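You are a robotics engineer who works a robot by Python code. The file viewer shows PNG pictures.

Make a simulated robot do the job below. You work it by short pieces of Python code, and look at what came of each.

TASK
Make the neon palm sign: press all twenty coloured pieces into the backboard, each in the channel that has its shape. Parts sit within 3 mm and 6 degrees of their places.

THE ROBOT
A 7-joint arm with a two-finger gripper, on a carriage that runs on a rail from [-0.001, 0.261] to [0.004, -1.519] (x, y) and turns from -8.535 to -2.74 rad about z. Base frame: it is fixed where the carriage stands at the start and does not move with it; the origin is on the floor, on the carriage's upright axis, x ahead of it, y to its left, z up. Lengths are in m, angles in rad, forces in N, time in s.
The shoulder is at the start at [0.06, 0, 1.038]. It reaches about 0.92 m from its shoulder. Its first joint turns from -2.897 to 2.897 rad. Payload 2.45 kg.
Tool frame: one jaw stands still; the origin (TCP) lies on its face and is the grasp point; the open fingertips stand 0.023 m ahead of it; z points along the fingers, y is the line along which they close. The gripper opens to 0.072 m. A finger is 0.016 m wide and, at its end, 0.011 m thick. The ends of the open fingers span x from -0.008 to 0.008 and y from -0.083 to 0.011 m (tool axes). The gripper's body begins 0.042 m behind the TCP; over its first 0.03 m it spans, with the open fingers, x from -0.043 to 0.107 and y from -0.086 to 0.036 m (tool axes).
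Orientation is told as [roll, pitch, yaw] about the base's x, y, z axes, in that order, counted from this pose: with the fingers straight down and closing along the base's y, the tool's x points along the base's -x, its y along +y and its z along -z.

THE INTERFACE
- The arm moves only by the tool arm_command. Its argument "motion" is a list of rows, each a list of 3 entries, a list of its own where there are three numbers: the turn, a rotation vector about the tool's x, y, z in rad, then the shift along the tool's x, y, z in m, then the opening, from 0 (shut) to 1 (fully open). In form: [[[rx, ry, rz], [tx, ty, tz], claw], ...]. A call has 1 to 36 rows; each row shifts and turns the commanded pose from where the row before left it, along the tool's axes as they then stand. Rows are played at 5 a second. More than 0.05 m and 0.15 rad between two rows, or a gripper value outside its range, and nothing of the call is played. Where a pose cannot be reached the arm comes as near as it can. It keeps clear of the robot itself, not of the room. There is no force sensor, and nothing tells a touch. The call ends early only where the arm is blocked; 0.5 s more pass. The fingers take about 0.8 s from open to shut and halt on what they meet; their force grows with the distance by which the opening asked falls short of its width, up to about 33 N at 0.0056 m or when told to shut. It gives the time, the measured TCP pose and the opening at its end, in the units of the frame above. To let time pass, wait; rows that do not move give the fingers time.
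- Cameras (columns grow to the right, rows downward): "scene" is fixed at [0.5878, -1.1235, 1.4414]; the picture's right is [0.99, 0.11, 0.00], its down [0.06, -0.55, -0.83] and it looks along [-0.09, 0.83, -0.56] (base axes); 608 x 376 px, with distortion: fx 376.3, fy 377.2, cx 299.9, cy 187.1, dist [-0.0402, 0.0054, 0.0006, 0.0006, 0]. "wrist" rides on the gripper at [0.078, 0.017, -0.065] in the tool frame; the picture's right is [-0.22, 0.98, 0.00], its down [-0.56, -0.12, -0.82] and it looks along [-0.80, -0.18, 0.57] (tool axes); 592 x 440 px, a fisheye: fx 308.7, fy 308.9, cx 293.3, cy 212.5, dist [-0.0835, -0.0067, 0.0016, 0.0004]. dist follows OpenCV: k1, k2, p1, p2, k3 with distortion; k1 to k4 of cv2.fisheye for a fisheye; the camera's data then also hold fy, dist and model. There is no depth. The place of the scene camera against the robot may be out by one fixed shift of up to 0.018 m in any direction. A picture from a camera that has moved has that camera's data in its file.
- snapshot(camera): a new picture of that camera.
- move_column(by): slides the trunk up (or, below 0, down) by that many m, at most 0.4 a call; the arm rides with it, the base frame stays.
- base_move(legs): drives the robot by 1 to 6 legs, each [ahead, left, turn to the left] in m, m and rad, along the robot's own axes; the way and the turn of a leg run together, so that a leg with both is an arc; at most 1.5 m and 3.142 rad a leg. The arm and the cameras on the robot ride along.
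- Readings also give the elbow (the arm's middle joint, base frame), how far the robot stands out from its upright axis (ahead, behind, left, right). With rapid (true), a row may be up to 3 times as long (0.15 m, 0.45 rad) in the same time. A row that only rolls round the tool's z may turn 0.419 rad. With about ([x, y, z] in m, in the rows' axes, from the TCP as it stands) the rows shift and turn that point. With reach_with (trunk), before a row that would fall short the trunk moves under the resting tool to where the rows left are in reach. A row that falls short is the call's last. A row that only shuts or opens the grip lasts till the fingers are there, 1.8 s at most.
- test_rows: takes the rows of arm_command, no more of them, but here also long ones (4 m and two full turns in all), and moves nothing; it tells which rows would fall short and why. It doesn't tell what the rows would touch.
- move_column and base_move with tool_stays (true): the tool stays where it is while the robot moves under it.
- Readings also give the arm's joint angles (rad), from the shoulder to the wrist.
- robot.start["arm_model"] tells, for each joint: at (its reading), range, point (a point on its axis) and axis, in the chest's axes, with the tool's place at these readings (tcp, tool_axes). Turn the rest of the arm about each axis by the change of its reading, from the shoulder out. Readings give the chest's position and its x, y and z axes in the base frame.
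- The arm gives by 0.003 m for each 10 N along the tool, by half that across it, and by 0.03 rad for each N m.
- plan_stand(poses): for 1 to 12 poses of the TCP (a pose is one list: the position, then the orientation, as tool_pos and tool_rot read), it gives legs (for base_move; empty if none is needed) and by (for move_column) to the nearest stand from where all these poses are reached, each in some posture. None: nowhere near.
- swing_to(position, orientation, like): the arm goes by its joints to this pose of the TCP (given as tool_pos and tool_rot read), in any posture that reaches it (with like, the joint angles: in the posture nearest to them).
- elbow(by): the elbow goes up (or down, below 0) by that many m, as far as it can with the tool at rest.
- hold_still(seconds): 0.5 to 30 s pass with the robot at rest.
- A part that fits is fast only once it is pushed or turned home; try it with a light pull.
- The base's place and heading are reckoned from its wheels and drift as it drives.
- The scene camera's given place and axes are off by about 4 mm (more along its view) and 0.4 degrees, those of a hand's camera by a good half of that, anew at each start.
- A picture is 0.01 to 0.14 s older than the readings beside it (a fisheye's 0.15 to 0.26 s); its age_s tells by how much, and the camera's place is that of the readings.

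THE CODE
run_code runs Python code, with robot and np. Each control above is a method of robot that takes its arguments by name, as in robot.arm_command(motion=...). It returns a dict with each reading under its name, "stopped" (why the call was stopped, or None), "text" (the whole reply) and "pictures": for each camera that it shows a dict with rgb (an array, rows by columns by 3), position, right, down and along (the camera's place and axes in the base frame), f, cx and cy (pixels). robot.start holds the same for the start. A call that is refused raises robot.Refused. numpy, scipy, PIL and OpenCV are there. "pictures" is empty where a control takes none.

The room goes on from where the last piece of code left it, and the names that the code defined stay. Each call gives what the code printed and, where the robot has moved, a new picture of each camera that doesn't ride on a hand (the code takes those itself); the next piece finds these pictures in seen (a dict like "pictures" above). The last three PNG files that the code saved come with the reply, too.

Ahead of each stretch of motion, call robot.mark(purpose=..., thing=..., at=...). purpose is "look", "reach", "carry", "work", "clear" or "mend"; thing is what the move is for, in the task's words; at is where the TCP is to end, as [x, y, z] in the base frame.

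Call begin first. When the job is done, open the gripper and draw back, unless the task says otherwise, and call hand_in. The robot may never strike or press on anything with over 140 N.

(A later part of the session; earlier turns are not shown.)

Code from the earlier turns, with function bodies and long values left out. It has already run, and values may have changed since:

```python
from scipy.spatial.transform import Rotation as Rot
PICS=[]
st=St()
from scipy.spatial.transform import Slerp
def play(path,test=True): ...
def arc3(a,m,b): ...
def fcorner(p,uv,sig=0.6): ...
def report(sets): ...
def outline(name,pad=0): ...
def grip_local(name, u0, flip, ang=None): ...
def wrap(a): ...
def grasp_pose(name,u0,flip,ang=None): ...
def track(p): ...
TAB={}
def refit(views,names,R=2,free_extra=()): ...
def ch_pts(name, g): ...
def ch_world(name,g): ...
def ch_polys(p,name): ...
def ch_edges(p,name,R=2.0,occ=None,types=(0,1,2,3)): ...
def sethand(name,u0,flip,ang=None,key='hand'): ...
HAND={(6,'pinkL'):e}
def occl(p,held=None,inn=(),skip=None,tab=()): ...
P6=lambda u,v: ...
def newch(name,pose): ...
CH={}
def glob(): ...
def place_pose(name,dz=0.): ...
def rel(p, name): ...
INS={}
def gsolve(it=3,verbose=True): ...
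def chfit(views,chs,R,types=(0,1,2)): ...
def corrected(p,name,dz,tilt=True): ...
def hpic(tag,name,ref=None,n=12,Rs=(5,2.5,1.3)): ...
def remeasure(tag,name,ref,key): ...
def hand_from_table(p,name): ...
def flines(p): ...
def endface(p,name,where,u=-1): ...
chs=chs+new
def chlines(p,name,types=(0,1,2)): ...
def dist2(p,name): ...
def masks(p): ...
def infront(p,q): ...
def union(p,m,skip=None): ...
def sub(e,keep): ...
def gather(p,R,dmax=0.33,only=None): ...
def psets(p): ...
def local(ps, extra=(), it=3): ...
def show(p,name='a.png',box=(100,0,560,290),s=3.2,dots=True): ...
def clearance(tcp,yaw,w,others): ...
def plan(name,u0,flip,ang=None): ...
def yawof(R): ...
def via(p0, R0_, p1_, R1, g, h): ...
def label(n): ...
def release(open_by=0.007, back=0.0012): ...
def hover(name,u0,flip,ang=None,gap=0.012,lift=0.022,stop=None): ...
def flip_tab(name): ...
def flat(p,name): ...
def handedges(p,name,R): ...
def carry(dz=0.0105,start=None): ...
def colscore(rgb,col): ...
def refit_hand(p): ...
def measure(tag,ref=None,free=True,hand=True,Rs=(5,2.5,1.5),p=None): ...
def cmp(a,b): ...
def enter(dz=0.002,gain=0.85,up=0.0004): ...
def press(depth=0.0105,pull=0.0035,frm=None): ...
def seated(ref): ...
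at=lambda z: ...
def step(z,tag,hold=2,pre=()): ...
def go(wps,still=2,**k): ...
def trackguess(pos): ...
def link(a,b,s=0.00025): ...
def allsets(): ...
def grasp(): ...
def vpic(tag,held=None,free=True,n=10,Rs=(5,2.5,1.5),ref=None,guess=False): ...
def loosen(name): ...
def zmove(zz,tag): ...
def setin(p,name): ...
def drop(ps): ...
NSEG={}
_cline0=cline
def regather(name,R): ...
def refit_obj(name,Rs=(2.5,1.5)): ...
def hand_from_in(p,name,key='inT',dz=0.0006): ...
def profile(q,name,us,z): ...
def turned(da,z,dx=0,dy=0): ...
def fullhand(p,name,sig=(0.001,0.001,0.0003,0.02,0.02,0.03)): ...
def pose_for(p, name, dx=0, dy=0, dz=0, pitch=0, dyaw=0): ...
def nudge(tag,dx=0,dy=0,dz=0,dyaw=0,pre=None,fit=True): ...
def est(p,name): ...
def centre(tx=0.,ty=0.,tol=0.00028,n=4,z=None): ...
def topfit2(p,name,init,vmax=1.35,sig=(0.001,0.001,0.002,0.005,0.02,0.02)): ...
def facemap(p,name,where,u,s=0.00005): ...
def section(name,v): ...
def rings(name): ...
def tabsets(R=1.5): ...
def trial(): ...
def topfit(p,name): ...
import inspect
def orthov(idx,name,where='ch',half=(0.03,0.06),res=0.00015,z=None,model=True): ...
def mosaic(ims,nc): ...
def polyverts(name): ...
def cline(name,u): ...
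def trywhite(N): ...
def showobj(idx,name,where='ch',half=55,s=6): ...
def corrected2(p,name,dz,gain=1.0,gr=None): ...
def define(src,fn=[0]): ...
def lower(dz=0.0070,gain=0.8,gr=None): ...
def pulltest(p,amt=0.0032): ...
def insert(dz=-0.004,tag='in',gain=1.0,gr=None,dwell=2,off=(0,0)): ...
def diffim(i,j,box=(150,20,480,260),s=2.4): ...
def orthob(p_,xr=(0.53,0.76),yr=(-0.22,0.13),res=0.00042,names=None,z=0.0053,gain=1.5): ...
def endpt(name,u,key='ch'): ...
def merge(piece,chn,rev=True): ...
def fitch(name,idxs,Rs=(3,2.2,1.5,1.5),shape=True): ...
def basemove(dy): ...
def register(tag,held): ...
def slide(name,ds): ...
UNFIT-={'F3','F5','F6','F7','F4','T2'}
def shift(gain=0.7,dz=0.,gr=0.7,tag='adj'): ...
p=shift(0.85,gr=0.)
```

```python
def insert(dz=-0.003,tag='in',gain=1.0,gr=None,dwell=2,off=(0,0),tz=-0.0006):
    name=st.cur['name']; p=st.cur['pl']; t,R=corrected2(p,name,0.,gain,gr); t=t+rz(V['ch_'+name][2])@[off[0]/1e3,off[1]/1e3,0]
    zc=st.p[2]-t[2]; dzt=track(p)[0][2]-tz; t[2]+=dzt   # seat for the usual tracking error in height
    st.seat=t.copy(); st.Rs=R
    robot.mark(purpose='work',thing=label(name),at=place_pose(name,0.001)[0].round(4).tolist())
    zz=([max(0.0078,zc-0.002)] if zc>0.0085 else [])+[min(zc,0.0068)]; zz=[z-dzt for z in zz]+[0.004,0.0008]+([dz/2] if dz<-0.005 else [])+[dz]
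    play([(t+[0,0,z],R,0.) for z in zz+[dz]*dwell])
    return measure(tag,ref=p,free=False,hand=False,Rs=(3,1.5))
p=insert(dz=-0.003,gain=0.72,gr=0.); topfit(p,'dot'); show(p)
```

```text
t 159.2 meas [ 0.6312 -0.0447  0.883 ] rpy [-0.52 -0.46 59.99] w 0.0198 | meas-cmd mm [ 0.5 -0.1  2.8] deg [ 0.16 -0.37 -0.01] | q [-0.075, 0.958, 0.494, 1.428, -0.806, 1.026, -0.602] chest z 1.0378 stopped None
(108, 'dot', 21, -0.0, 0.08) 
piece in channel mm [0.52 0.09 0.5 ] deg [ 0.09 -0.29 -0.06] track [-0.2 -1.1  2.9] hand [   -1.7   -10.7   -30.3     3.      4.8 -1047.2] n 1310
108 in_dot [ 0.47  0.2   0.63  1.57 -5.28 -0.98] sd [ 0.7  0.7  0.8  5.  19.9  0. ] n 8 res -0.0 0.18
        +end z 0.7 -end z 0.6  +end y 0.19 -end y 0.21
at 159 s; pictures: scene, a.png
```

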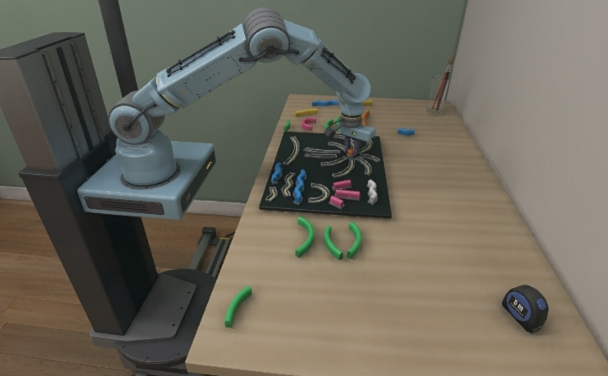

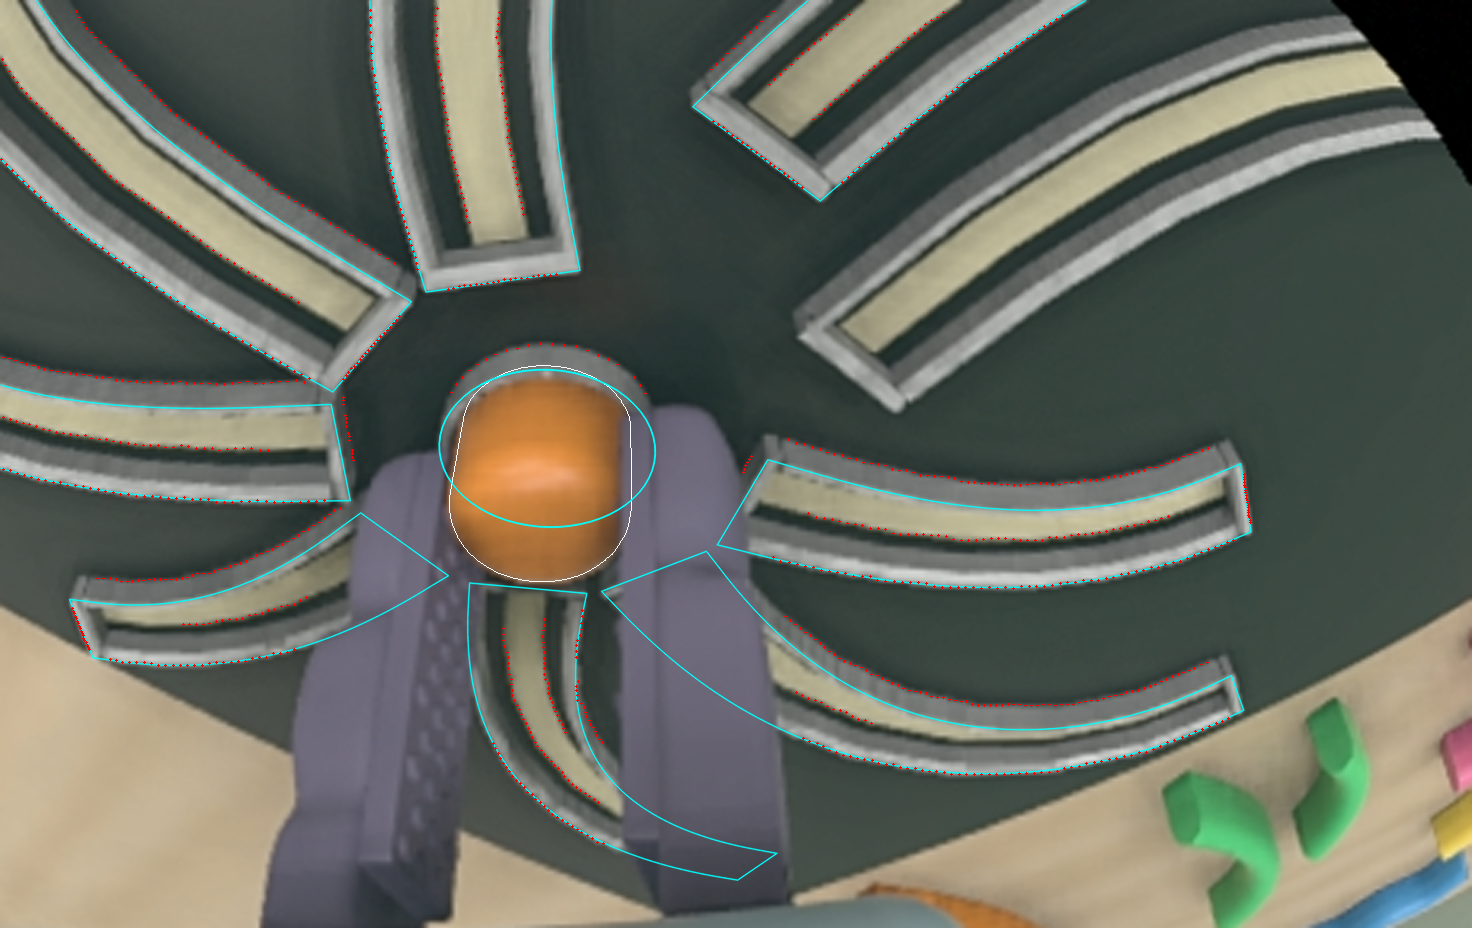

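```python
def lightpull(p,amt=0.0018):
    name=st.cur['name']; a=rel(p,name)[0]; z=a[2]/1e3; q=zmove([z-0.0005,z+amt],'pull'); b=rel(q,name)[0]
    print('MOVED',(b-a).round(2)); return q
p2=lightpull(p)
```

```text
t 160.1 meas [ 0.6314 -0.0444  0.8832] rpy [-0.29 -0.52 59.99] w 0.0198 | meas-cmd mm [ 0.7  0.2 -2.3] deg [ 0.32 -0.2  -0.01] | q [-0.075, 0.956, 0.496, 1.428, -0.803, 1.028, -0.606] chest z 1.0376 stopped None
(109, 'dot', 22, -0.01, 0.12) 
piece in channel mm [0.58 0.49 0.68] deg [ 0.24 -0.16 -0.04] track [-0.  -0.8 -2.2] hand [   -1.7   -10.7   -30.3     3.      4.8 -1047.2] n 1308
MOVED [0.07 0.4  0.18]
at 160 s; pictures: scene
```

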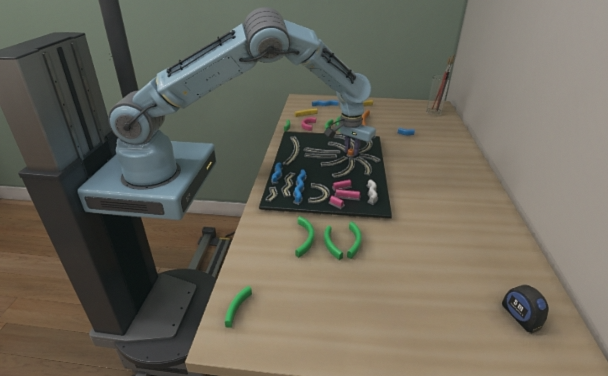

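```python
def repress(p,dz=-0.006):
    name=st.cur['name']; a=rel(p,name)[0]; z=a[2]/1e3; q=zmove([z-0.002,z+dz],'press'); b=rel(q,name)[0]
    print('MOVED',(b-a).round(2)); return q
p3=repress(p2)
```

```text
t 161.0 meas [ 0.6314 -0.0443  0.8832] rpy [-0.4  -0.46 59.82] w 0.0198 | meas-cmd mm [0.7 0.3 5.3] deg [ 0.21 -0.27 -0.18] | q [-0.077, 0.96, 0.492, 1.424, -0.803, 1.03, -0.606] chest z 1.038 stopped None
(110, 'dot', 22, 0.02, 0.11) 
piece in channel mm [0.61 0.47 0.68] deg [ 0.14 -0.24 -0.13] track [-0.1 -0.7  5.4] hand [   -1.7   -10.7   -30.3     3.      4.8 -1047.2] n 1310
MOVED [ 0.02 -0.02 -0.01]
at 161 s; pictures: scene
```

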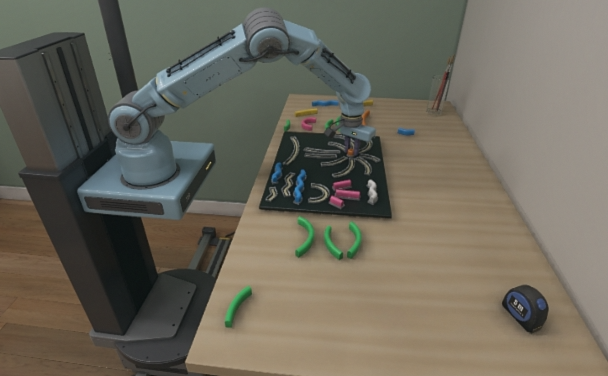

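```python
setin(p3,'dot'); drop((106,109)); release(open_by=0.007)
gsolve(2)
for n in ('F1','F3','F5','F6'):
    for fl in (False,True): plan(n,0,fl)
    c,_=cline(n,np.linspace(-1,1,101)); print('   centroid',(c.mean(0)*1e3).round(1),V['sh_'+n].round(4))
```

```text
t 162.5 meas [ 0.6302 -0.0457  0.8957] rpy [-0.29 -0.34 59.93] w 0.0286 | meas-cmd mm [ 0.5 -1.7 -2.2] deg [ 0.17 -0.11 -0.07] | q [-0.072, 0.934, 0.499, 1.431, -0.796, 1.051, -0.618] chest z 1.0375 stopped None
it 0 n 46407 mad 0.17
it 1 n 46407 mad 0.17
F1 grasp [ 0.4139 -0.6666  0.8698] 77 w 11.9 [(9, None), (9, None)] | place [ 0.5951 -0.1139  0.8832] -144 [(9, None), (9, None)]
F1 grasp [ 0.4255 -0.6692  0.8698] -103 w 11.9 [(9, None), (9, None)] | place [ 0.588  -0.1043  0.8832] 36 [(9, None), (9, None)]
   centroid [-0.1 -3.5] [ 0.0903 -0.4317 -0.0942  0.0403 -0.0034]
F3 grasp [ 0.5824 -0.4728  0.8698] 111 w 12.0 [(9, None), (9, None)] | place [ 0.6932 -0.1131  0.8832] -71 [(9, None), (9, None)]
F3 grasp [ 0.5936 -0.4684  0.8698] -69 w 12.0 [(9, None), (9, None)] | place [ 0.6818 -0.1169  0.8832] 109 [(9, None), (9, None)]
   centroid [-0.2 -5.5] [ 0.1023 -0.6109 -0.1381  0.0467  0.0043]
F5 grasp [ 0.6506 -0.4517  0.8698] 86 w 12.0 [(9, None), (9, None)] | place [0.6918 0.0119 0.8832] 68 [(9, None), (9, None)]
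F5 grasp [ 0.6626 -0.4526  0.8698] -94 w 12.0 [(9, None), (9, None)] | place [0.703  0.0075 0.8832] -112 [(9, None), (9, None)]
   centroid [-0.3  7. ] [ 0.1154  0.6778  0.134  -0.0865 -0.0582]
F6 grasp [ 0.5411 -0.4516  0.8698] 91 w 12.0 [(9, None), (9, None)] | place [0.6329 0.0415 0.8832] 119 [(9, None), (9, None)]
F6 grasp [ 0.5531 -0.4514  0.8698] -89 w 12.0 [(9, None), (9, None)] | place [0.6434 0.0473 0.8832] -61 [(9, None), (9, None)]
   centroid [-0.7 11.3] [ 0.1412  0.9367  0.2013 -0.0739 -0.0354]
at 162 s; pictures: scene
```

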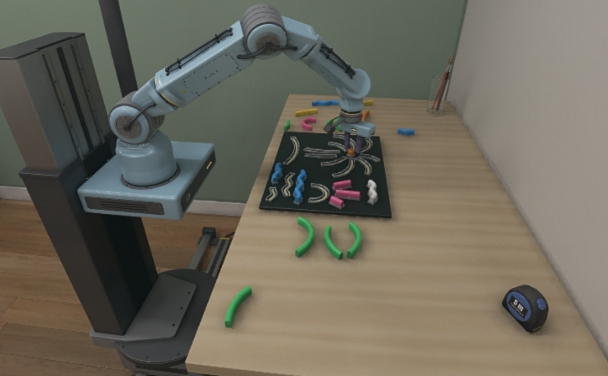

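```python
define(inspect.getsource(carry).replace("t+[0,0,0.012]","t+[0,0,0.016]"))
print([ (j['range']) for j in robot.start['arm_model']['joints']] if isinstance(robot.start['arm_model'],dict) and 'joints' in robot.start['arm_model'] else robot.start['arm_model'])
print([label(n) for n in ('F5','F6','F3','F1')])
p=hover('F5',0,False); show(p,box=(60,0,560,290),s=3)
```

```text
{'at': [1.11108, 0.18727, -0.03246, 1.92353, -0.3262, 1.21126, -1.48021], 'range': [[-2.86234, 2.86234], [-1.46608, 2.05949], [-2.56563, 2.56563], [0.03491, 2.56563], [-2.86234, 2.86234], [-2.86234, 2.86234], [-3.00197, 3.00197]], 'point': [[0.06, 0.0, -0.1684], [0.06, 0.0, 0.0], [0.0701, -0.0203, 0.1196], [0.1091, -0.102, 0.3917], [0.154, -0.2009, 0.3712], [0.2318, -0.3732, 0.2579], [0.2318, -0.3732, 0.1879]], 'axis': [[0.0, 0.0, -1.0], [0.8962, 0.4436, 0.0], [0.0826, -0.1669, 0.9825], [0.9099, 0.4148, -0.0061], [0.353, -0.7818, -0.514], [0.8624, 0.0784, -0.5001], [0.0, 0.0, -1.0]], 'slides': [False, False, False, False, False, False, False], 'tcp': [0.2318, -0.3732, 0.0763], 'tool_axes': [[-1.0, 0.0, 0.0], [0.0, 1.0, 0.0], [0.0, 0.0, -1.0]]}
['green palm leaf piece', 'green palm leaf piece', 'green palm leaf piece', 'green palm leaf piece']
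t 165.8 meas [ 0.6483 -0.4542  0.8937] rpy [-0.11 -0.17 85.14] w 0.0243 | meas-cmd mm [-0.4 -3.4  1.1] deg [ 0.16 -0.13 -0.45] | q [0.628, 0.997, 0.569, 1.34, -0.885, 1.134, -1.751] chest z 1.0371 stopped None
(111, 'F6', 128, -0.01, 0.4) (111, 'F3', 133, -0.06, 0.32) (111, 'F5', 123, 0.05, 0.32) (111, 'sun', 124, -0.03, 0.16) (111, 'blueS', 44, 0.16, 0.27) (111, 'pinkS', 17, 0.31, 0.45) (111, 'blueL', 36, -0.02, 0.34) 
tool - grasp [-3.3395  3.11   21.7794] yaw -0.19 track [-1.5245 -4.0878 -1.0292]
at 166 s; pictures: scene, a.png
```

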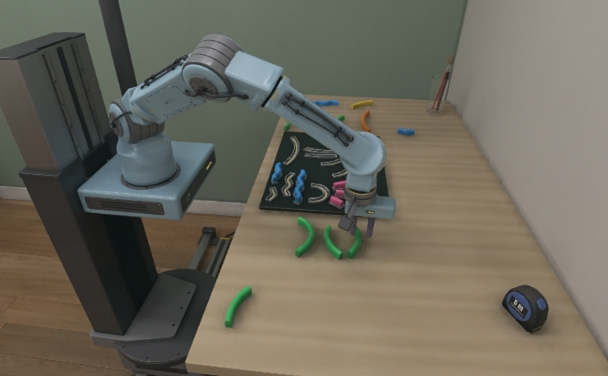

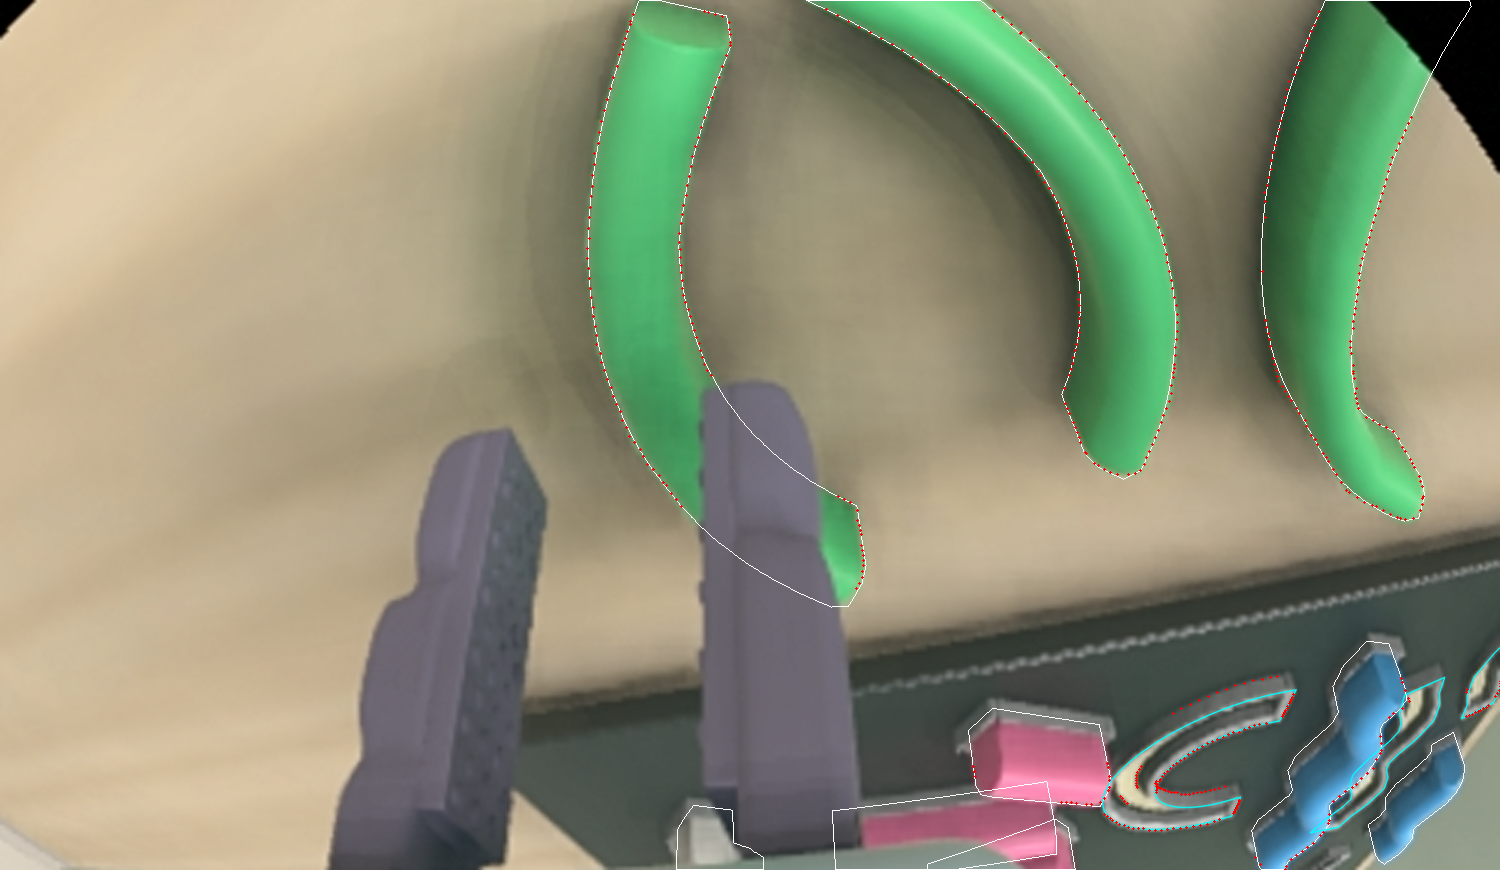

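```python
PICS[104]['free']=False
define(inspect.getsource(grasp).replace("dp=dp.copy();","dp=dp.copy(); dp[:2]=0.75*dp[:2]+0.25*BIAS[:2];"))
BIAS=np.array([-0.0005,-0.002,-0.0008])
def gripok(q):
    n=st.cur['name']; h=V['hand_'+n]; pl=PRI['hand_'+n][0]; r=[e for e in psets(q) if e['name']==n and 'M' in e][0]['res']()
    return abs(h[2]+0.031)<0.0021 and st.w>st.cur['w']-0.003 and r.std()<0.55
q=grasp()
if gripok(q): p=carry(0.0100); show(p)
else: show(q)
```

```text
t 167.5 meas [ 0.6501 -0.4519  0.8714] rpy [-0.06  0.34 85.71] w 0.0107 | meas-cmd mm [-1.  -3.8  0.6] deg [-0.08 -0.16 -0.07] | q [0.611, 1.028, 0.552, 1.34, -0.894, 1.096, -1.724] chest z 1.0371 stopped None
(112, 'F6', 116, -0.03, 0.45) (112, 'F3', 138, -0.05, 0.4) (112, 'sun', 115, -0.02, 0.13) (112, 'blueS', 42, 0.02, 0.36) (112, 'pinkS', 12, 0.2, 0.68) (112, 'blueL', 37, 0.02, 0.23) (112, 'flat', 4, 0.0, 0.01) (112, 'F5', 118, -0.07, 0.41) (112, 'link', 6, 0.21, 1.05) 
hand [  0.4248  -6.3714 -31.6567   0.1523  -4.9554  -0.2326] sd [0.0826 0.0512 0.115  2.644  1.1608 1.1757] planned [  0.      -6.7278 -31.       0.       0.       0.    ]
t 171.4 meas [0.6927 0.0099 0.8965] rpy [ 0.    0.23 68.24] w 0.0107 | meas-cmd mm [ 0.9 -2.2  0.3] deg [ 0.05 -0.01 -0.19] | q [-0.215, 1.133, 0.478, 0.949, -0.86, 1.363, -0.951] chest z 1.0369 stopped None
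in-hand change [-0.   0.1  0.  -0.4  0.2 -3.7]
(113, 'F5', 53, -0.03, 0.26) (113, 'F5', 103, -0.07, 0.43) 
piece in channel mm [-1.3  -2.2  12.04] deg [ 0.03 -0.   -0.51] track [ 1.4 -2.4 -0.3] hand [  0.4  -6.3 -31.6  -0.2  -4.6  -4.1] n 912
at 171 s; pictures: scene, a.png
```

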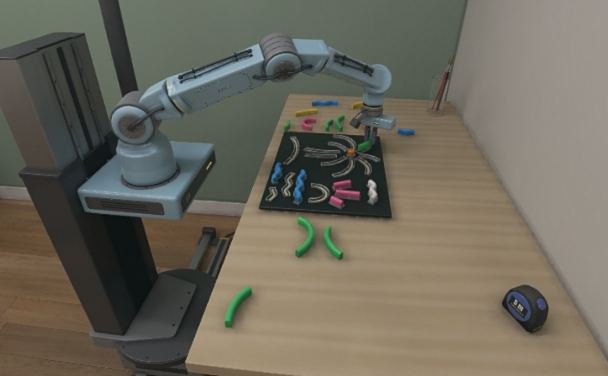

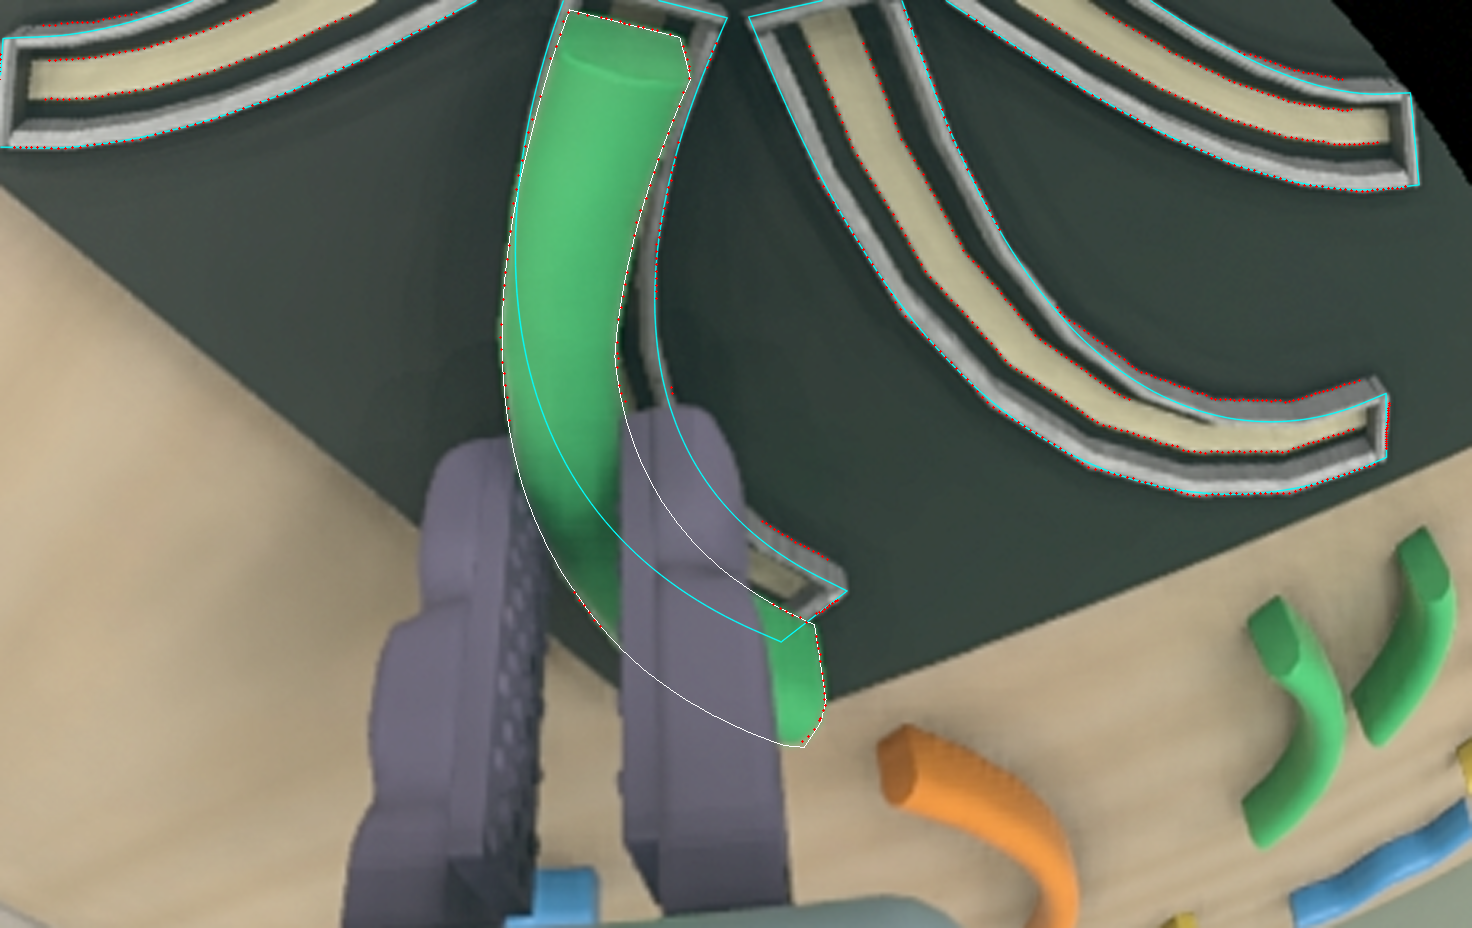

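```python
import copy
from scipy.optimize import least_squares
BEZ=set(); _cline3=cline
def bezverts(q,N,circ=False):
    u=np.linspace(-1,1,N+1)
    if circ: R=q[0]/2/q[1]; return R*np.sin(q[1]*u),R*(1-np.cos(q[1]*u))
    return q[0]/2*u+q[1]*u**2+q[3]*(u**3-u), q[2]*u**2+q[4]*(u**3-u)+q[5]*(u**4-u**2)
def polyl(x,y,u):
    uv=np.linspace(-1,1,len(x)); th=np.unwrap(np.arctan2(np.diff(y),np.diff(x))); tv=np.r_[th[0],(th[1:]+th[:-1])/2,th[-1]]; k=1/np.cos(np.r_[0,np.diff(th)/2,0])
    I=lambda a: np.interp(u,uv,a)
    return np.c_[I(x),I(y)],np.c_[I(k*np.cos(tv)),I(k*np.sin(tv))]
def cline(name,u):
    if name not in BEZ: return _cline3(name,u)
    return polyl(*bezverts(V['sh_'+name],NSEG[name],name=='sun'),u)
def tobez(name,N,sx=0.0002):
    # new shape and frame from the present centre line
    c,_=cline(name,np.linspace(-1,1,401)); tree=cKDTree(c); ch=c[-1]-c[0]
    def pts(z):
        x,y=bezverts(np.r_[z[3:],0,0,0],N,name=='sun'); P,_=polyl(x,y,np.linspace(-1,1,4*N+1)); return P@rz(z[2])[:2,:2].T+z[:2]
    def res(z):
        P=pts(z); i=np.clip(tree.query(P)[1],1,399); t=c[i+1]-c[i-1]; t/=np.linalg.norm(t,axis=1)[:,None]; d=P-c[i]
        return np.r_[d[:,0]*t[:,1]-d[:,1]*t[:,0],3*(P[0]-c[0]),3*(P[-1]-c[-1]),(z[5]*10 if name=='sun' else 0)]*1e3
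    z0=np.r_[0,0,0,V['sh_sun'][:2],0] if name=='sun' else np.r_[0,0,np.arctan2(ch[1],ch[0]),np.linalg.norm(ch),0,(c[0,1]+c[-1,1])/2]
    z=least_squares(res,z0,x_scale=[1e-3,1e-3,.02,1e-3,1e-3,1e-3],diff_step=None).x
    BEZ.add(name); NSEG[name]=N; setp('sh_'+name,np.r_[z[3:],0,0,0],[0.01,0.3,1e-9,1e-9,1e-9,1e-9] if name=='sun' else [0.01,0.005,0.005,sx,sx,sx])
    for k in ('ch_','tab_'):
        q=V[k+name]; setp(k+name,np.r_[q[:2]+rz(q[2])[:2,:2]@z[:2],q[2]+z[2]],[0.02,0.02,0.3])
    if 'hand_'+name in V:
        h=V['hand_'+name]; R=rv(h[3:]); hn=np.r_[h[:3]+R@[z[0],z[1],0],Rot.from_matrix(R@rz(z[2])).as_rotvec()]; setp('hand_'+name,hn,PRI['hand_'+name][1])
    return z
def state(name): return ({k:(V[k].copy(),PRI[k]) for k in V if k.endswith('_'+name)},[{k:e for k,e in D.items() if k[1]==name} for D in (TAB,CH,INS,HAND)],name in BEZ,NSEG.get(name))
def restore(name,s):
    for k,(v,pr) in s[0].items(): V[k]=v.copy(); PRI[k]=pr
    for D,d in zip((TAB,CH,INS,HAND),s[1]): D.update(d)
    (BEZ.add if s[2] else BEZ.discard)(name)
    if s[3] is None: NSEG.pop(name,None)
    else: NSEG[name]=s[3]
import time
for name in ('F6',):
    s0=state(name); print(name,'smooth',refit_obj(name,(1.5,)))
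    for N in (6,7,8,9,10):
        restore(name,s0); t0=time.time(); z=tobez(name,N); print(N,refit_obj(name,(1.8,1.5)),(V['sh_'+name]*1e3).round(2),round(CH[(113,name)]['res']().std(),3),round(time.time()-t0))
    restore(name,s0)
```

```text
F6 smooth (3310, np.float64(0.259), np.float64(0.312))
6 (2773, np.float64(0.353), np.float64(0.426)) [121.12  -7.8   31.87  -1.88  -1.17   1.44] 0.621 2
7 (2889, np.float64(0.307), np.float64(0.373)) [121.06  -5.73  31.84  -2.12   0.25   1.72] 0.489 2
8 (2961, np.float64(0.267), np.float64(0.35)) [120.84  -6.29  31.81  -2.04  -0.43   1.85] 0.419 3
9 (3062, np.float64(0.279), np.float64(0.354)) [120.71  -6.39  31.78  -1.97  -0.56   1.9 ] 0.445 4
10 (3119, np.float64(0.272), np.float64(0.348)) [120.65  -6.38  31.77  -2.03  -0.45   1.92] 0.449 3
at 171 s; pictures: none, as the robot has not moved
```

```python
EQ=set()
def cline(name,u):
    if name not in EQ: return _cline3(name,u)
    c,_=_cline0(name,np.linspace(-1,1,NSEG[name]+1)); return polyl(c[:,0],c[:,1],u)
def tryN(name,Ns,keep=False):
    s0=state(name); out=[]
    for N in Ns:
        restore(name,s0); EQ.add(name); NSEG[name]=N; r=refit_obj(name,(1.8,1.5)); out.append((float(r[2]),N)); print(name,N,r,V['sh_'+name].round(4))
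    restore(name,s0); EQ.discard(name) if s0[3] is None else None
    return min(out)
print(tryN('F6',(6,7,8,9,10,11,12,14)))
```

```text
F6 6 (2759, np.float64(0.321), np.float64(0.414)) [ 0.1421  0.9647  0.2169 -0.0276 -0.0055]
F6 7 (2878, np.float64(0.157), np.float64(0.219)) [ 0.1419  0.9555  0.2137 -0.0456 -0.0008]
F6 8 (2963, np.float64(0.284), np.float64(0.351)) [ 0.1416  0.9476  0.205  -0.0559 -0.0261]
F6 9 (3030, np.float64(0.265), np.float64(0.33)) [ 0.1415  0.9382  0.1991 -0.0725 -0.0316]
F6 10 (3124, np.float64(0.253), np.float64(0.322)) [ 0.1414  0.9369  0.1959 -0.0755 -0.0435]
F6 11 (3146, np.float64(0.26), np.float64(0.316)) [ 0.1414  0.939   0.1972 -0.0712 -0.0424]
F6 12 (3176, np.float64(0.241), np.float64(0.313)) [ 0.1414  0.9378  0.202  -0.073  -0.0285]
F6 14 (3234, np.float64(0.25), np.float64(0.306)) [ 0.1414  0.9428  0.2005 -0.0646 -0.0348]
(0.219, 7)
at 171 s; pictures: none, as the robot has not moved
```

```python
best={'F6':7}
for n,Ns in (('F5',(5,6,7,8,9)),('F3',(4,5,6,7,8)),('F1',(4,5,6,7,8)),('F2',(5,6,7,8)),('F4',(3,4,5,6,7)),('F7',(3,4,5,6,7)),('sun',(8,9,10,11,12,13,14))):
    print(n,'smooth',end=' '); s0=state(n); print(refit_obj(n,(1.5,))); restore(n,s0)
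    best[n]=tryN(n,Ns)[1]
print(best)
```

```text
F5 smooth (2328, np.float64(0.215), np.float64(0.288))
F5 5 (2071, np.float64(0.323), np.float64(0.377)) [ 0.1157  0.6872  0.1382 -0.0821 -0.0467]
F5 6 (2129, np.float64(0.285), np.float64(0.34)) [ 0.1156  0.6883  0.1378 -0.0778 -0.0585]
F5 7 (2194, np.float64(0.197), np.float64(0.272)) [ 0.1155  0.6944  0.1423 -0.0612 -0.0517]
F5 8 (2227, np.float64(0.247), np.float64(0.306)) [ 0.1154  0.6872  0.14   -0.0712 -0.057 ]
F5 9 (2272, np.float64(0.222), np.float64(0.302)) [ 0.1154  0.6777  0.1336 -0.0888 -0.0626]
F3 smooth (3315, np.float64(0.19), np.float64(0.232))
F3 4 (2976, np.float64(0.355), np.float64(0.418)) [ 0.1031 -0.6338 -0.1441  0.019   0.0113]
F3 5 (3043, np.float64(0.281), np.float64(0.329)) [ 0.1028 -0.6329 -0.1436  0.0111 -0.0106]
F3 6 (3101, np.float64(0.242), np.float64(0.286)) [ 0.1026 -0.6279 -0.1421  0.0175 -0.014 ]
F3 7 (3172, np.float64(0.142), np.float64(0.203)) [ 0.1025 -0.6227 -0.1436  0.0266 -0.0065]
F3 8 (3209, np.float64(0.207), np.float64(0.253)) [ 0.1024 -0.6203 -0.1411  0.0298 -0.0021]
F1 smooth (2870, np.float64(0.147), np.float64(0.187))
F1 4 (2696, np.float64(0.231), np.float64(0.277)) [ 0.0906 -0.4391 -0.113   0.0378  0.0003]
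F1 5 (2775, np.float64(0.186), np.float64(0.233)) [ 0.0905 -0.4369 -0.1051  0.042  -0.0228]
F1 6 (2799, np.float64(0.172), np.float64(0.205)) [ 0.0904 -0.4443 -0.1025  0.0216 -0.014 ]
F1 7 (2827, np.float64(0.123), np.float64(0.17)) [ 0.0904 -0.443  -0.0995  0.0224 -0.0039]
F1 8 (2843, np.float64(0.155), np.float64(0.191)) [ 0.0904 -0.4365 -0.0958  0.034  -0.0041]
F2 smooth (4988, np.float64(0.212), np.float64(0.234))
F2 5 (4961, np.float64(0.329), np.float64(0.4)) [ 0.1289 -0.66   -0.1493  0.0411 -0.0136]
F2 6 (4972, np.float64(0.275), np.float64(0.345)) [ 0.1287 -0.6648 -0.1506  0.0294 -0.0181]
F2 7 (4962, np.float64(0.113), np.float64(0.153)) [ 0.1285 -0.6615 -0.1496  0.0366 -0.0149]
F2 8 (4965, np.float64(0.231), np.float64(0.274)) [ 0.1284 -0.661  -0.1482  0.0358 -0.0075]
F4 smooth (1018, np.float64(0.139), np.float64(0.2))
F4 3 (1005, np.float64(0.29), np.float64(0.401)) [ 0.0648 -0.5059 -0.1481 -0.004   0.0009]
F4 4 (1001, np.float64(0.214), np.float64(0.293)) [ 0.0645 -0.5235 -0.1314 -0.0423  0.0009]
F4 5 (1021, np.float64(0.18), np.float64(0.235)) [ 0.0644 -0.5016 -0.1221 -0.0004 -0.0033]
F4 6 (1019, np.float64(0.163), np.float64(0.219)) [ 0.0644 -0.488  -0.1136  0.0214 -0.0011]
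F4 7 (1020, np.float64(0.126), np.float64(0.193)) [ 0.0643 -0.4768 -0.1078  0.0396  0.0023]
F7 smooth (1399, np.float64(0.156), np.float64(0.195))
F7 3 (1403, np.float64(0.407), np.float64(0.466)) [ 0.0787  0.5265  0.1514 -0.0204 -0.001 ]
F7 4 (1405, np.float64(0.27), np.float64(0.336)) [ 0.0785  0.5277  0.1366 -0.0319 -0.0004]
F7 5 (1404, np.float64(0.207), np.float64(0.256)) [ 0.0785  0.5373  0.1351 -0.0139  0.0115]
F7 6 (1402, np.float64(0.181), np.float64(0.228)) [ 0.0785  0.5346  0.1268 -0.0187  0.009 ]
F7 7 (1399, np.float64(0.136), np.float64(0.178)) [ 0.0784  0.527   0.1205 -0.0314  0.0066]
sun smooth (6916, np.float64(0.237), np.float64(0.251))
sun 8 (6900, np.float64(0.51), np.float64(0.506)) [ 0.127  -1.7412 -0.0129  0.0039 -0.0321]
sun 9 (6887, np.float64(0.406), np.float64(0.441)) [ 0.1267 -1.7453 -0.0109  0.0008 -0.0299]
sun 10 (6833, np.float64(0.332), np.float64(0.397)) [ 0.1264 -1.7435 -0.0044  0.0059 -0.0121]
sun 11 (6852, np.float64(0.339), np.float64(0.394)) [ 0.1262 -1.7466  0.0007  0.0008  0.0014]
sun 12 (6870, np.float64(0.117), np.float64(0.144)) [ 0.126  -1.7414 -0.0006  0.009  -0.0017]
sun 13 (6905, np.float64(0.305), np.float64(0.344)) [ 0.1258 -1.7386 -0.0002  0.0119  0.0002]
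sun 14 (6904, np.float64(0.263), np.float64(0.303)) [ 0.1257 -1.7342 -0.0009  0.0196 -0.0005]
{'F6': 7, 'F5': 7, 'F3': 7, 'F1': 7, 'F2': 7, 'F4': 7, 'F7': 7, 'sun': 12}
at 171 s; pictures: none, as the robot has not moved
```

```python
_UU=np.linspace(-1,1,201)
def cline(name,u):
    if name not in EQ: return _cline3(name,u)
    q=V['sh_'+name]; th=q[1]*_UU+q[2]*_UU**2+q[3]*(_UU**3-_UU)+q[4]*(_UU**4-_UU**2); tm=(th[1:]+th[:-1])/2
    P=np.vstack([[0,0],np.cumsum(np.c_[np.cos(tm),np.sin(tm)],0)])*q[0]/200; P-=P[100]
    uv=np.linspace(-1,1,NSEG[name]+1); uv=uv+(q[5]+q[6]*uv)*(1-uv**2)
    return polyl(np.interp(uv,_UU,P[:,0]),np.interp(uv,_UU,P[:,1]),u)
def toeq(n,N):
    c0=_cline0(n,np.linspace(-1,1,N+1))[0]
    EQ.add(n); NSEG[n]=N; setp('sh_'+n,np.r_[V['sh_'+n][:5],0,0],[0.01,0.2,0.1,0.06,0.02,0.04,0.02] if n!='sun' else [0.01,0.2,1e-3,1e-3,1e-3,1e-9,1e-9])
    return np.abs(cline(n,np.linspace(-1,1,N+1))[0]-c0).max()
for n,N in best.items():
    d=toeq(n,N); print(n,round(d*1e3,2),refit_obj(n,(1.8,1.5,1.5)),V['sh_'+n].round(4))
```

```text
F6 0.0 (2882, np.float64(0.158), np.float64(0.219)) [ 0.1418  0.9548  0.2092 -0.0463 -0.0164 -0.0017  0.0007]
F5 0.0 (2198, np.float64(0.194), np.float64(0.271)) [ 0.1155  0.6937  0.1394 -0.0627 -0.064  -0.0013 -0.0078]
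F3 0.0 (3175, np.float64(0.143), np.float64(0.204)) [ 0.1025 -0.6237 -0.1429  0.0253 -0.0046 -0.0019  0.0053]
F1 0.0 (2823, np.float64(0.125), np.float64(0.168)) [ 0.0904 -0.4422 -0.0996  0.0239 -0.0048 -0.0022  0.0006]
F2 0.0 (4967, np.float64(0.113), np.float64(0.154)) [ 0.1285 -0.661  -0.1486  0.0372 -0.0113 -0.0011 -0.0017]
F4 0.0 (1019, np.float64(0.126), np.float64(0.192)) [ 0.0643 -0.4741 -0.1104  0.0439 -0.0001  0.0002 -0.0033]
F7 0.0 (1398, np.float64(0.138), np.float64(0.178)) [ 0.0784  0.5251  0.1204 -0.0347  0.0055  0.0026 -0.0002]
sun 0.01 (6867, np.float64(0.117), np.float64(0.145)) [ 0.1259 -1.7403 -0.004   0.0105 -0.0077  0.      0.    ]
at 171 s; pictures: none, as the robot has not moved
```

```python
for n in EQ:
    V['sh_'+n][5:]=0; sg=PRI['sh_'+n][1].copy(); sg[5:]=1e-9; mean=V['sh_'+n].copy(); mean[4]=0; sg[4]=min(sg[4],0.012); PRI['sh_'+n]=(mean,sg)
for i in (112,113): HAND[(i,'F5')]=handedges(PICS[i],'F5',1.5)
gsolve(3)
for i in (111,112,113): gather(PICS[i],1.5)
for i in (112,113): HAND[(i,'F5')]=handedges(PICS[i],'F5',1.5)
gsolve(2)
print(V['sh_F5'].round(4),V['sec']*1e3,[(k[0],len(e['M']),round(float(e['res']().std()),2)) for D in (TAB,CH,HAND) for k,e in D.items() if k[1]=='F5' and e])
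print(rel(p,'F5'),track(p),V['hand_F5']*1e3); show(p);
```

```text
it 0 n 47725 mad 0.137
it 1 n 47725 mad 0.135
it 2 n 47725 mad 0.134
it 0 n 47733 mad 0.134
it 1 n 47733 mad 0.134
[ 0.1155  0.6989  0.155  -0.0504 -0.01    0.      0.    ] [11.6683 14.6991 20.2747 -0.1411  0.1047 -0.8269] [(17, 28, 0.09), (18, 69, 0.39), (19, 69, 0.42), (20, 68, 0.41), (30, 67, 0.38), (3, 90, 0.14), (4, 75, 0.12), (6, 14, 0.17), (16, 35, 0.18), (35, 32, 0.16), (38, 33, 0.16), (81, 94, 0.29), (82, 93, 0.23), (90, 44, 0.53), (91, 46, 0.44), (92, 42, 0.42), (97, 42, 0.46), (98, 39, 0.47), (101, 39, 0.47), (111, 93, 0.3), (90, 119, 0.2), (97, 117, 0.24), (102, 74, 0.32), (103, 65, 0.43), (104, 222, 0.19), (105, 99, 0.19), (107, 111, 0.18), (108, 116, 0.2), (110, 117, 0.21), (113, 48, 0.16), (113, 84, 0.45), (112, 91, 0.49)]
(array([-1.1995, -2.2589, 11.8163]), array([-0.0305,  0.0497, -0.3924])) (array([ 0.0014, -0.0023, -0.0004]), array([ 0.0002,  0.0006, -0.0047])) [  0.4645  -6.5611 -31.6814  -0.9522  -4.1514  -3.2498]
at 171 s; pictures: a.png
```

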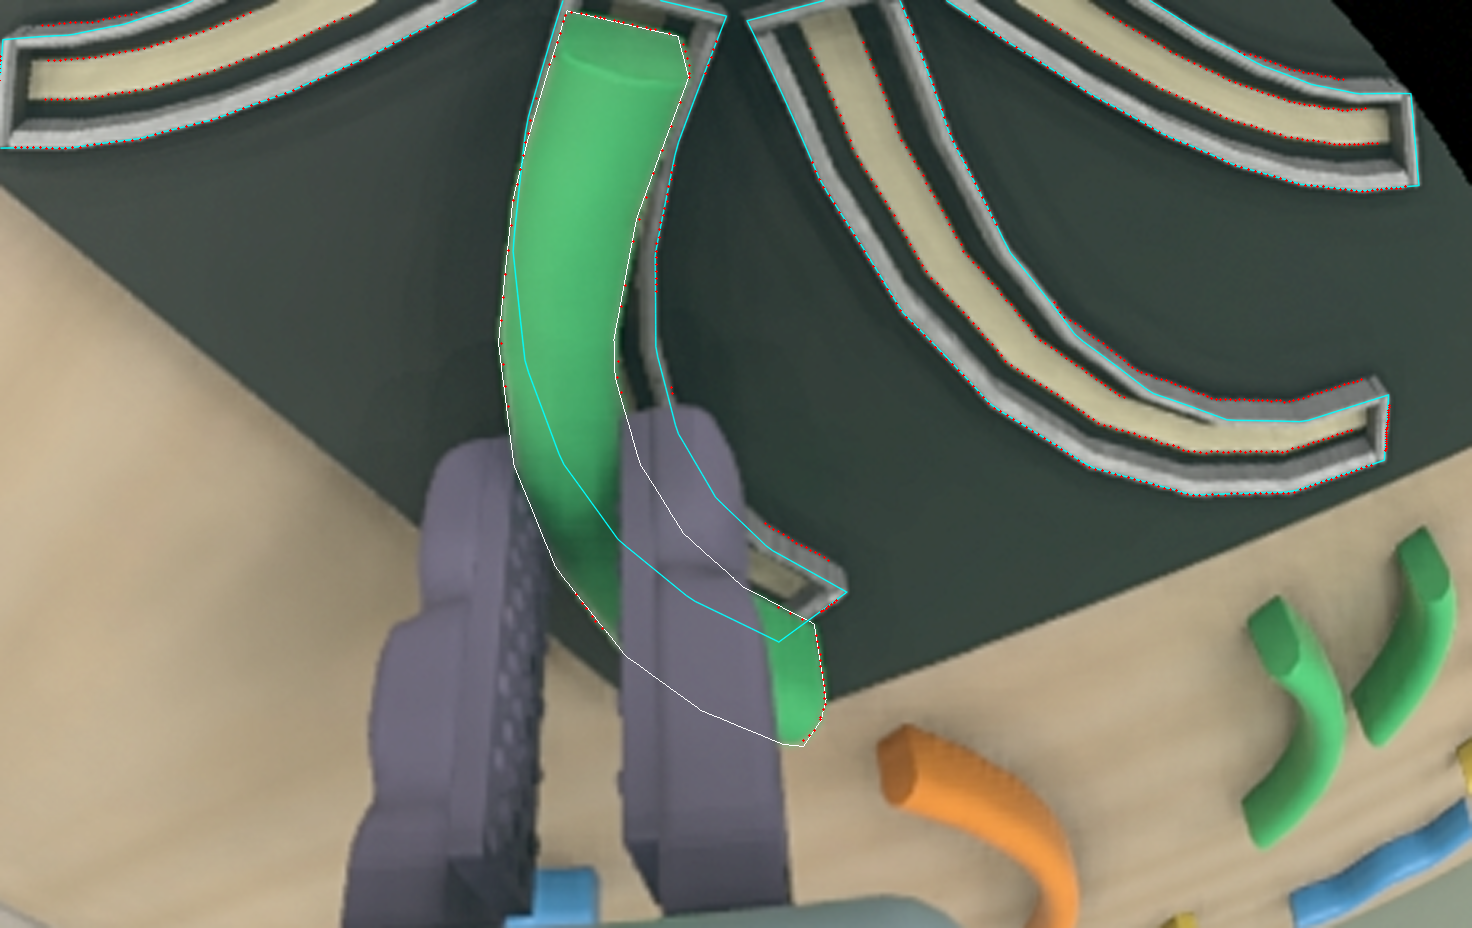

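```python
SM=[None]; SMODE=['poly']; _piece_pts0=piece_pts
def piece_pts(*a,**k):
    SM[0]=SMODE[0]
    try: return _piece_pts0(*a,**k)
    finally: SM[0]=None
def cline(name,u):
    if name not in EQ: return _cline3(name,u)
    q=V['sh_'+name]; th=q[1]*_UU+q[2]*_UU**2+q[3]*(_UU**3-_UU)+q[4]*(_UU**4-_UU**2); tm=(th[1:]+th[:-1])/2
    P=np.vstack([[0,0],np.cumsum(np.c_[np.cos(tm),np.sin(tm)],0)])*q[0]/200; P-=P[100]; N=NSEG[name]; m=SM[0]
    uv=np.linspace(-1,1,(N*m if isinstance(m,int) else N)+1); x,y=np.interp(uv,_UU,P[:,0]),np.interp(uv,_UU,P[:,1])
    if isinstance(m,tuple):
        uv=np.linspace(-1,1,m[0]+1); x,y=np.interp(uv,_UU,P[:,0]),np.interp(uv,_UU,P[:,1])
    return polyl(x,y,u)
def testmode(name,m):
    s0=state(name); SMODE[0]=m; ss=[]
    for R in (1.8,1.5):
        ss=[]
        for k in [k for k in TAB if k[1]==name and k[0] in (3,4,17,81,82,88,89,111,112,33,34,16)]:
            p_=PICS[k[0]]; e=piece_edges(p_,name,'tab',R,union(p_,masks(p_),name))
            if e: ss.append(e)
        ss+=[handedges(PICS[k[0]],name,R) for k in HAND if k[1]==name]
        solve(ss,['tab_'+name]+(['hand_'+name] if 'hand_'+name in V else []),3)
    out=[(e['view'],round(float(e['res']().std()),2)) for e in ss]; r=np.concatenate([e['res']() for e in ss]); print(name,m,round(float(np.sqrt(np.mean(np.minimum(r**2,1)))),3),out); restore(name,s0); SMODE[0]='poly'
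for n in ('F5','F6'):
    for m in ('poly',2,3,6): testmode(n,m)
```

```text
F5 poly 0.309 [(17, 0.11), (3, 0.14), (4, 0.12), (16, 0.2), (81, 0.25), (82, 0.22), (111, 0.29), (113, 0.47), (112, 0.5)]
F5 2 0.336 [(17, 0.12), (3, 0.17), (4, 0.12), (16, 0.17), (81, 0.34), (82, 0.23), (111, 0.31), (113, 0.58), (112, 0.47)]
F5 3 0.341 [(17, 0.1), (3, 0.19), (4, 0.12), (16, 0.17), (81, 0.34), (82, 0.26), (111, 0.32), (113, 0.59), (112, 0.49)]
F5 6 0.342 [(17, 0.1), (3, 0.19), (4, 0.13), (16, 0.17), (81, 0.36), (82, 0.27), (111, 0.3), (113, 0.6), (112, 0.47)]
F6 poly 0.26 [(17, 0.19), (3, 0.28), (4, 0.24), (16, 0.24), (81, 0.34), (82, 0.63), (88, 0.23), (89, 0.21), (111, 0.28), (112, 0.27)]
F6 2 0.367 [(17, 0.41), (3, 0.38), (4, 0.32), (16, 0.37), (81, 0.41), (82, 0.58), (88, 0.23), (89, 0.24), (111, 0.41), (112, 0.46)]
F6 3 0.362 [(17, 0.4), (3, 0.37), (4, 0.35), (16, 0.38), (81, 0.39), (82, 0.49), (88, 0.21), (89, 0.23), (111, 0.4), (112, 0.51)]
F6 6 0.366 [(17, 0.39), (3, 0.42), (4, 0.34), (16, 0.38), (81, 0.39), (82, 0.57), (88, 0.23), (89, 0.22), (111, 0.41), (112, 0.44)]
at 171 s; pictures: none, as the robot has not moved
```

```python
piece_pts=_piece_pts0
def lower(dz=0.0074,gain=0.85,gr=None):
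    name=st.cur['name']; p=st.cur['pl']; t,R=corrected2(p,name,dz,gain,gr); t[2]+=0.4*(track(p)[0][2]-BIAS[2])
    sl=Slerp([0,1],Rot.from_matrix(np.array([st.R,R]))); big=Rot.from_matrix(st.R.T@R).magnitude()>0.04; path=[]
    if big: m=(st.p+t)/2; m[2]=t[2]+0.75*(st.p[2]-t[2]); path.append((m,sl(0.55).as_matrix(),0.))
    play(path+[((t+np.array([0,0,0.4*(st.p[2]-t[2])])),R,0.)]+[(t,R,0.)]*3)
    return measure('low',ref=p,Rs=(4,2.2,1.5))
p=lower(0.0074,0.85)
```

```text
t 172.3 meas [0.6929 0.0113 0.8917] rpy [ 0.    0.23 68.7 ] w 0.0107 | meas-cmd mm [ 2.5 -2.3 -0.3] deg [ 0.01 -0.02 -0.06] | q [-0.215, 1.134, 0.478, 0.96, -0.86, 1.349, -0.946] chest z 1.0369 stopped None
in-hand change [-0.   0.   0.  -1.6  0.3 -1.6]
(114, 'F5', 32, -0.03, 0.2) (114, 'F5', 85, -0.04, 0.36) 
piece in channel mm [-0.4  -0.08  7.26] deg [-0.15  0.06  0.02] track [ 1.1 -2.4 -0.7] hand [  0.4  -6.5 -31.7  -2.6  -3.7  -5. ] n 917
at 172 s; pictures: scene
```

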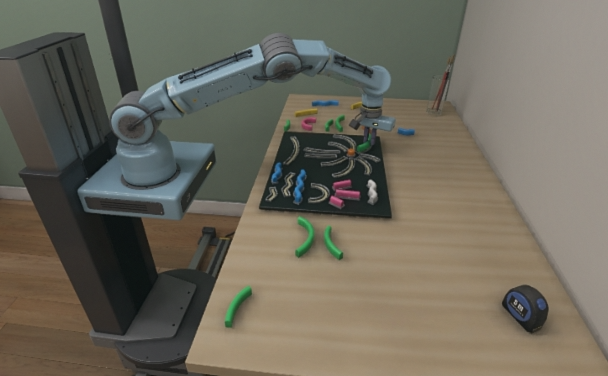

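```python
define(inspect.getsource(insert).replace("+[0.004,0.0008]+","+[0.004,0.0014,-0.0002]+"))
p=insert(dz=-0.0035,gain=0.8,gr=0.); topfit(p,'F5')
if rel(p,'F5')[0][2]<2.0: p2=lightpull(p)
```

```text
t 173.8 meas [0.6914 0.0114 0.8842] rpy [-0.11  0.23 68.7 ] w 0.0107 | meas-cmd mm [ 0.9 -2.5  3. ] deg [-0.04 -0.13 -0.06] | q [-0.206, 1.15, 0.504, 0.96, -0.89, 1.346, -0.932] chest z 1.0369 stopped None
(115, 'F5', 51, 0.02, 0.19) 
piece in channel mm [-0.18 -0.06  1.17] deg [-0.2   0.08  0.04] track [ 1.  -2.4  4. ] hand [  0.4  -6.5 -31.7  -2.6  -3.7  -5. ] n 895
115 in_F5 [-0.07 -0.11  0.92 -3.85 -5.93 -1.1 ] sd [0.3 0.1 0.2 4.9 6.2 1.5] n 42 res -0.01 0.27
        +end z 1.3 -end z 0.6  +end y -0.17 -end y -0.04
t 174.7 meas [0.6914 0.0114 0.8842] rpy [-0.11  0.23 68.7 ] w 0.0107 | meas-cmd mm [ 0.9 -2.5 -3.4] deg [-0.04 -0.13 -0.06] | q [-0.204, 1.145, 0.504, 0.967, -0.888, 1.342, -0.929] chest z 1.036 stopped None
(116, 'F5', 51, 0.01, 0.18) 
piece in channel mm [-0.18 -0.06  1.17] deg [-0.18  0.07  0.06] track [ 1.  -2.4 -2.4] hand [  0.4  -6.5 -31.7  -2.6  -3.7  -5. ] n 895
MOVED [ 0. -0.  0.]
at 175 s; pictures: scene
```

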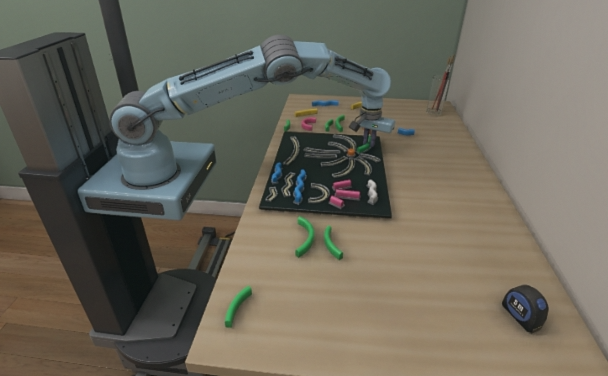

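```python
def finish(p,p2=None,open_by=0.007):
    name=st.cur['name']; setin(p,name)
    for q in PICS:
        if q.get('held')==name and q['tag'].startswith(('pull','adj','press')) and q is not p: drop((q['idx'],))
    release(open_by=open_by)
finish(p)
plan('F6',0,False)
p=hover('F6',0,False); show(p,box=(60,0,560,290),s=3)
```

```text
t 176.1 meas [0.6896 0.0134 0.8987] rpy [-0.11  0.23 68.7 ] w 0.0187 | meas-cmd mm [ 0.2 -1.  -1.1] deg [-0.04 -0.13 -0.06] | q [-0.208, 1.126, 0.503, 0.963, -0.885, 1.367, -0.941] chest z 1.0361 stopped None
F6 grasp [ 0.5411 -0.4516  0.8699] 91 w 11.8 [(9, None), (9, None)] | place [0.6328 0.0416 0.8834] 120 [(9, None), (9, None)]
t 179.8 meas [ 0.5393 -0.45    0.8917] rpy [-0.23 -0.11 90.99] w 0.0236 | meas-cmd mm [-1.  -1.8 -1.2] deg [ 0.12 -0.23 -0.4 ] | q [0.799, 0.819, 0.611, 1.796, -0.89, 0.862, -1.655] chest z 1.0366 stopped None
(117, 'F6', 99, -0.16, 0.32) (117, 'F3', 85, 0.21, 0.32) (117, 'blueX', 50, -0.0, 0.19) (117, 'blueS', 78, -0.04, 0.18) (117, 'blueL', 9, 0.07, 0.34) 
tool - grasp [ 0.5075  2.4456 22.6138] yaw -0.5 track [-1.6621 -2.8905 -0.3674]
at 180 s; pictures: scene, a.png
```

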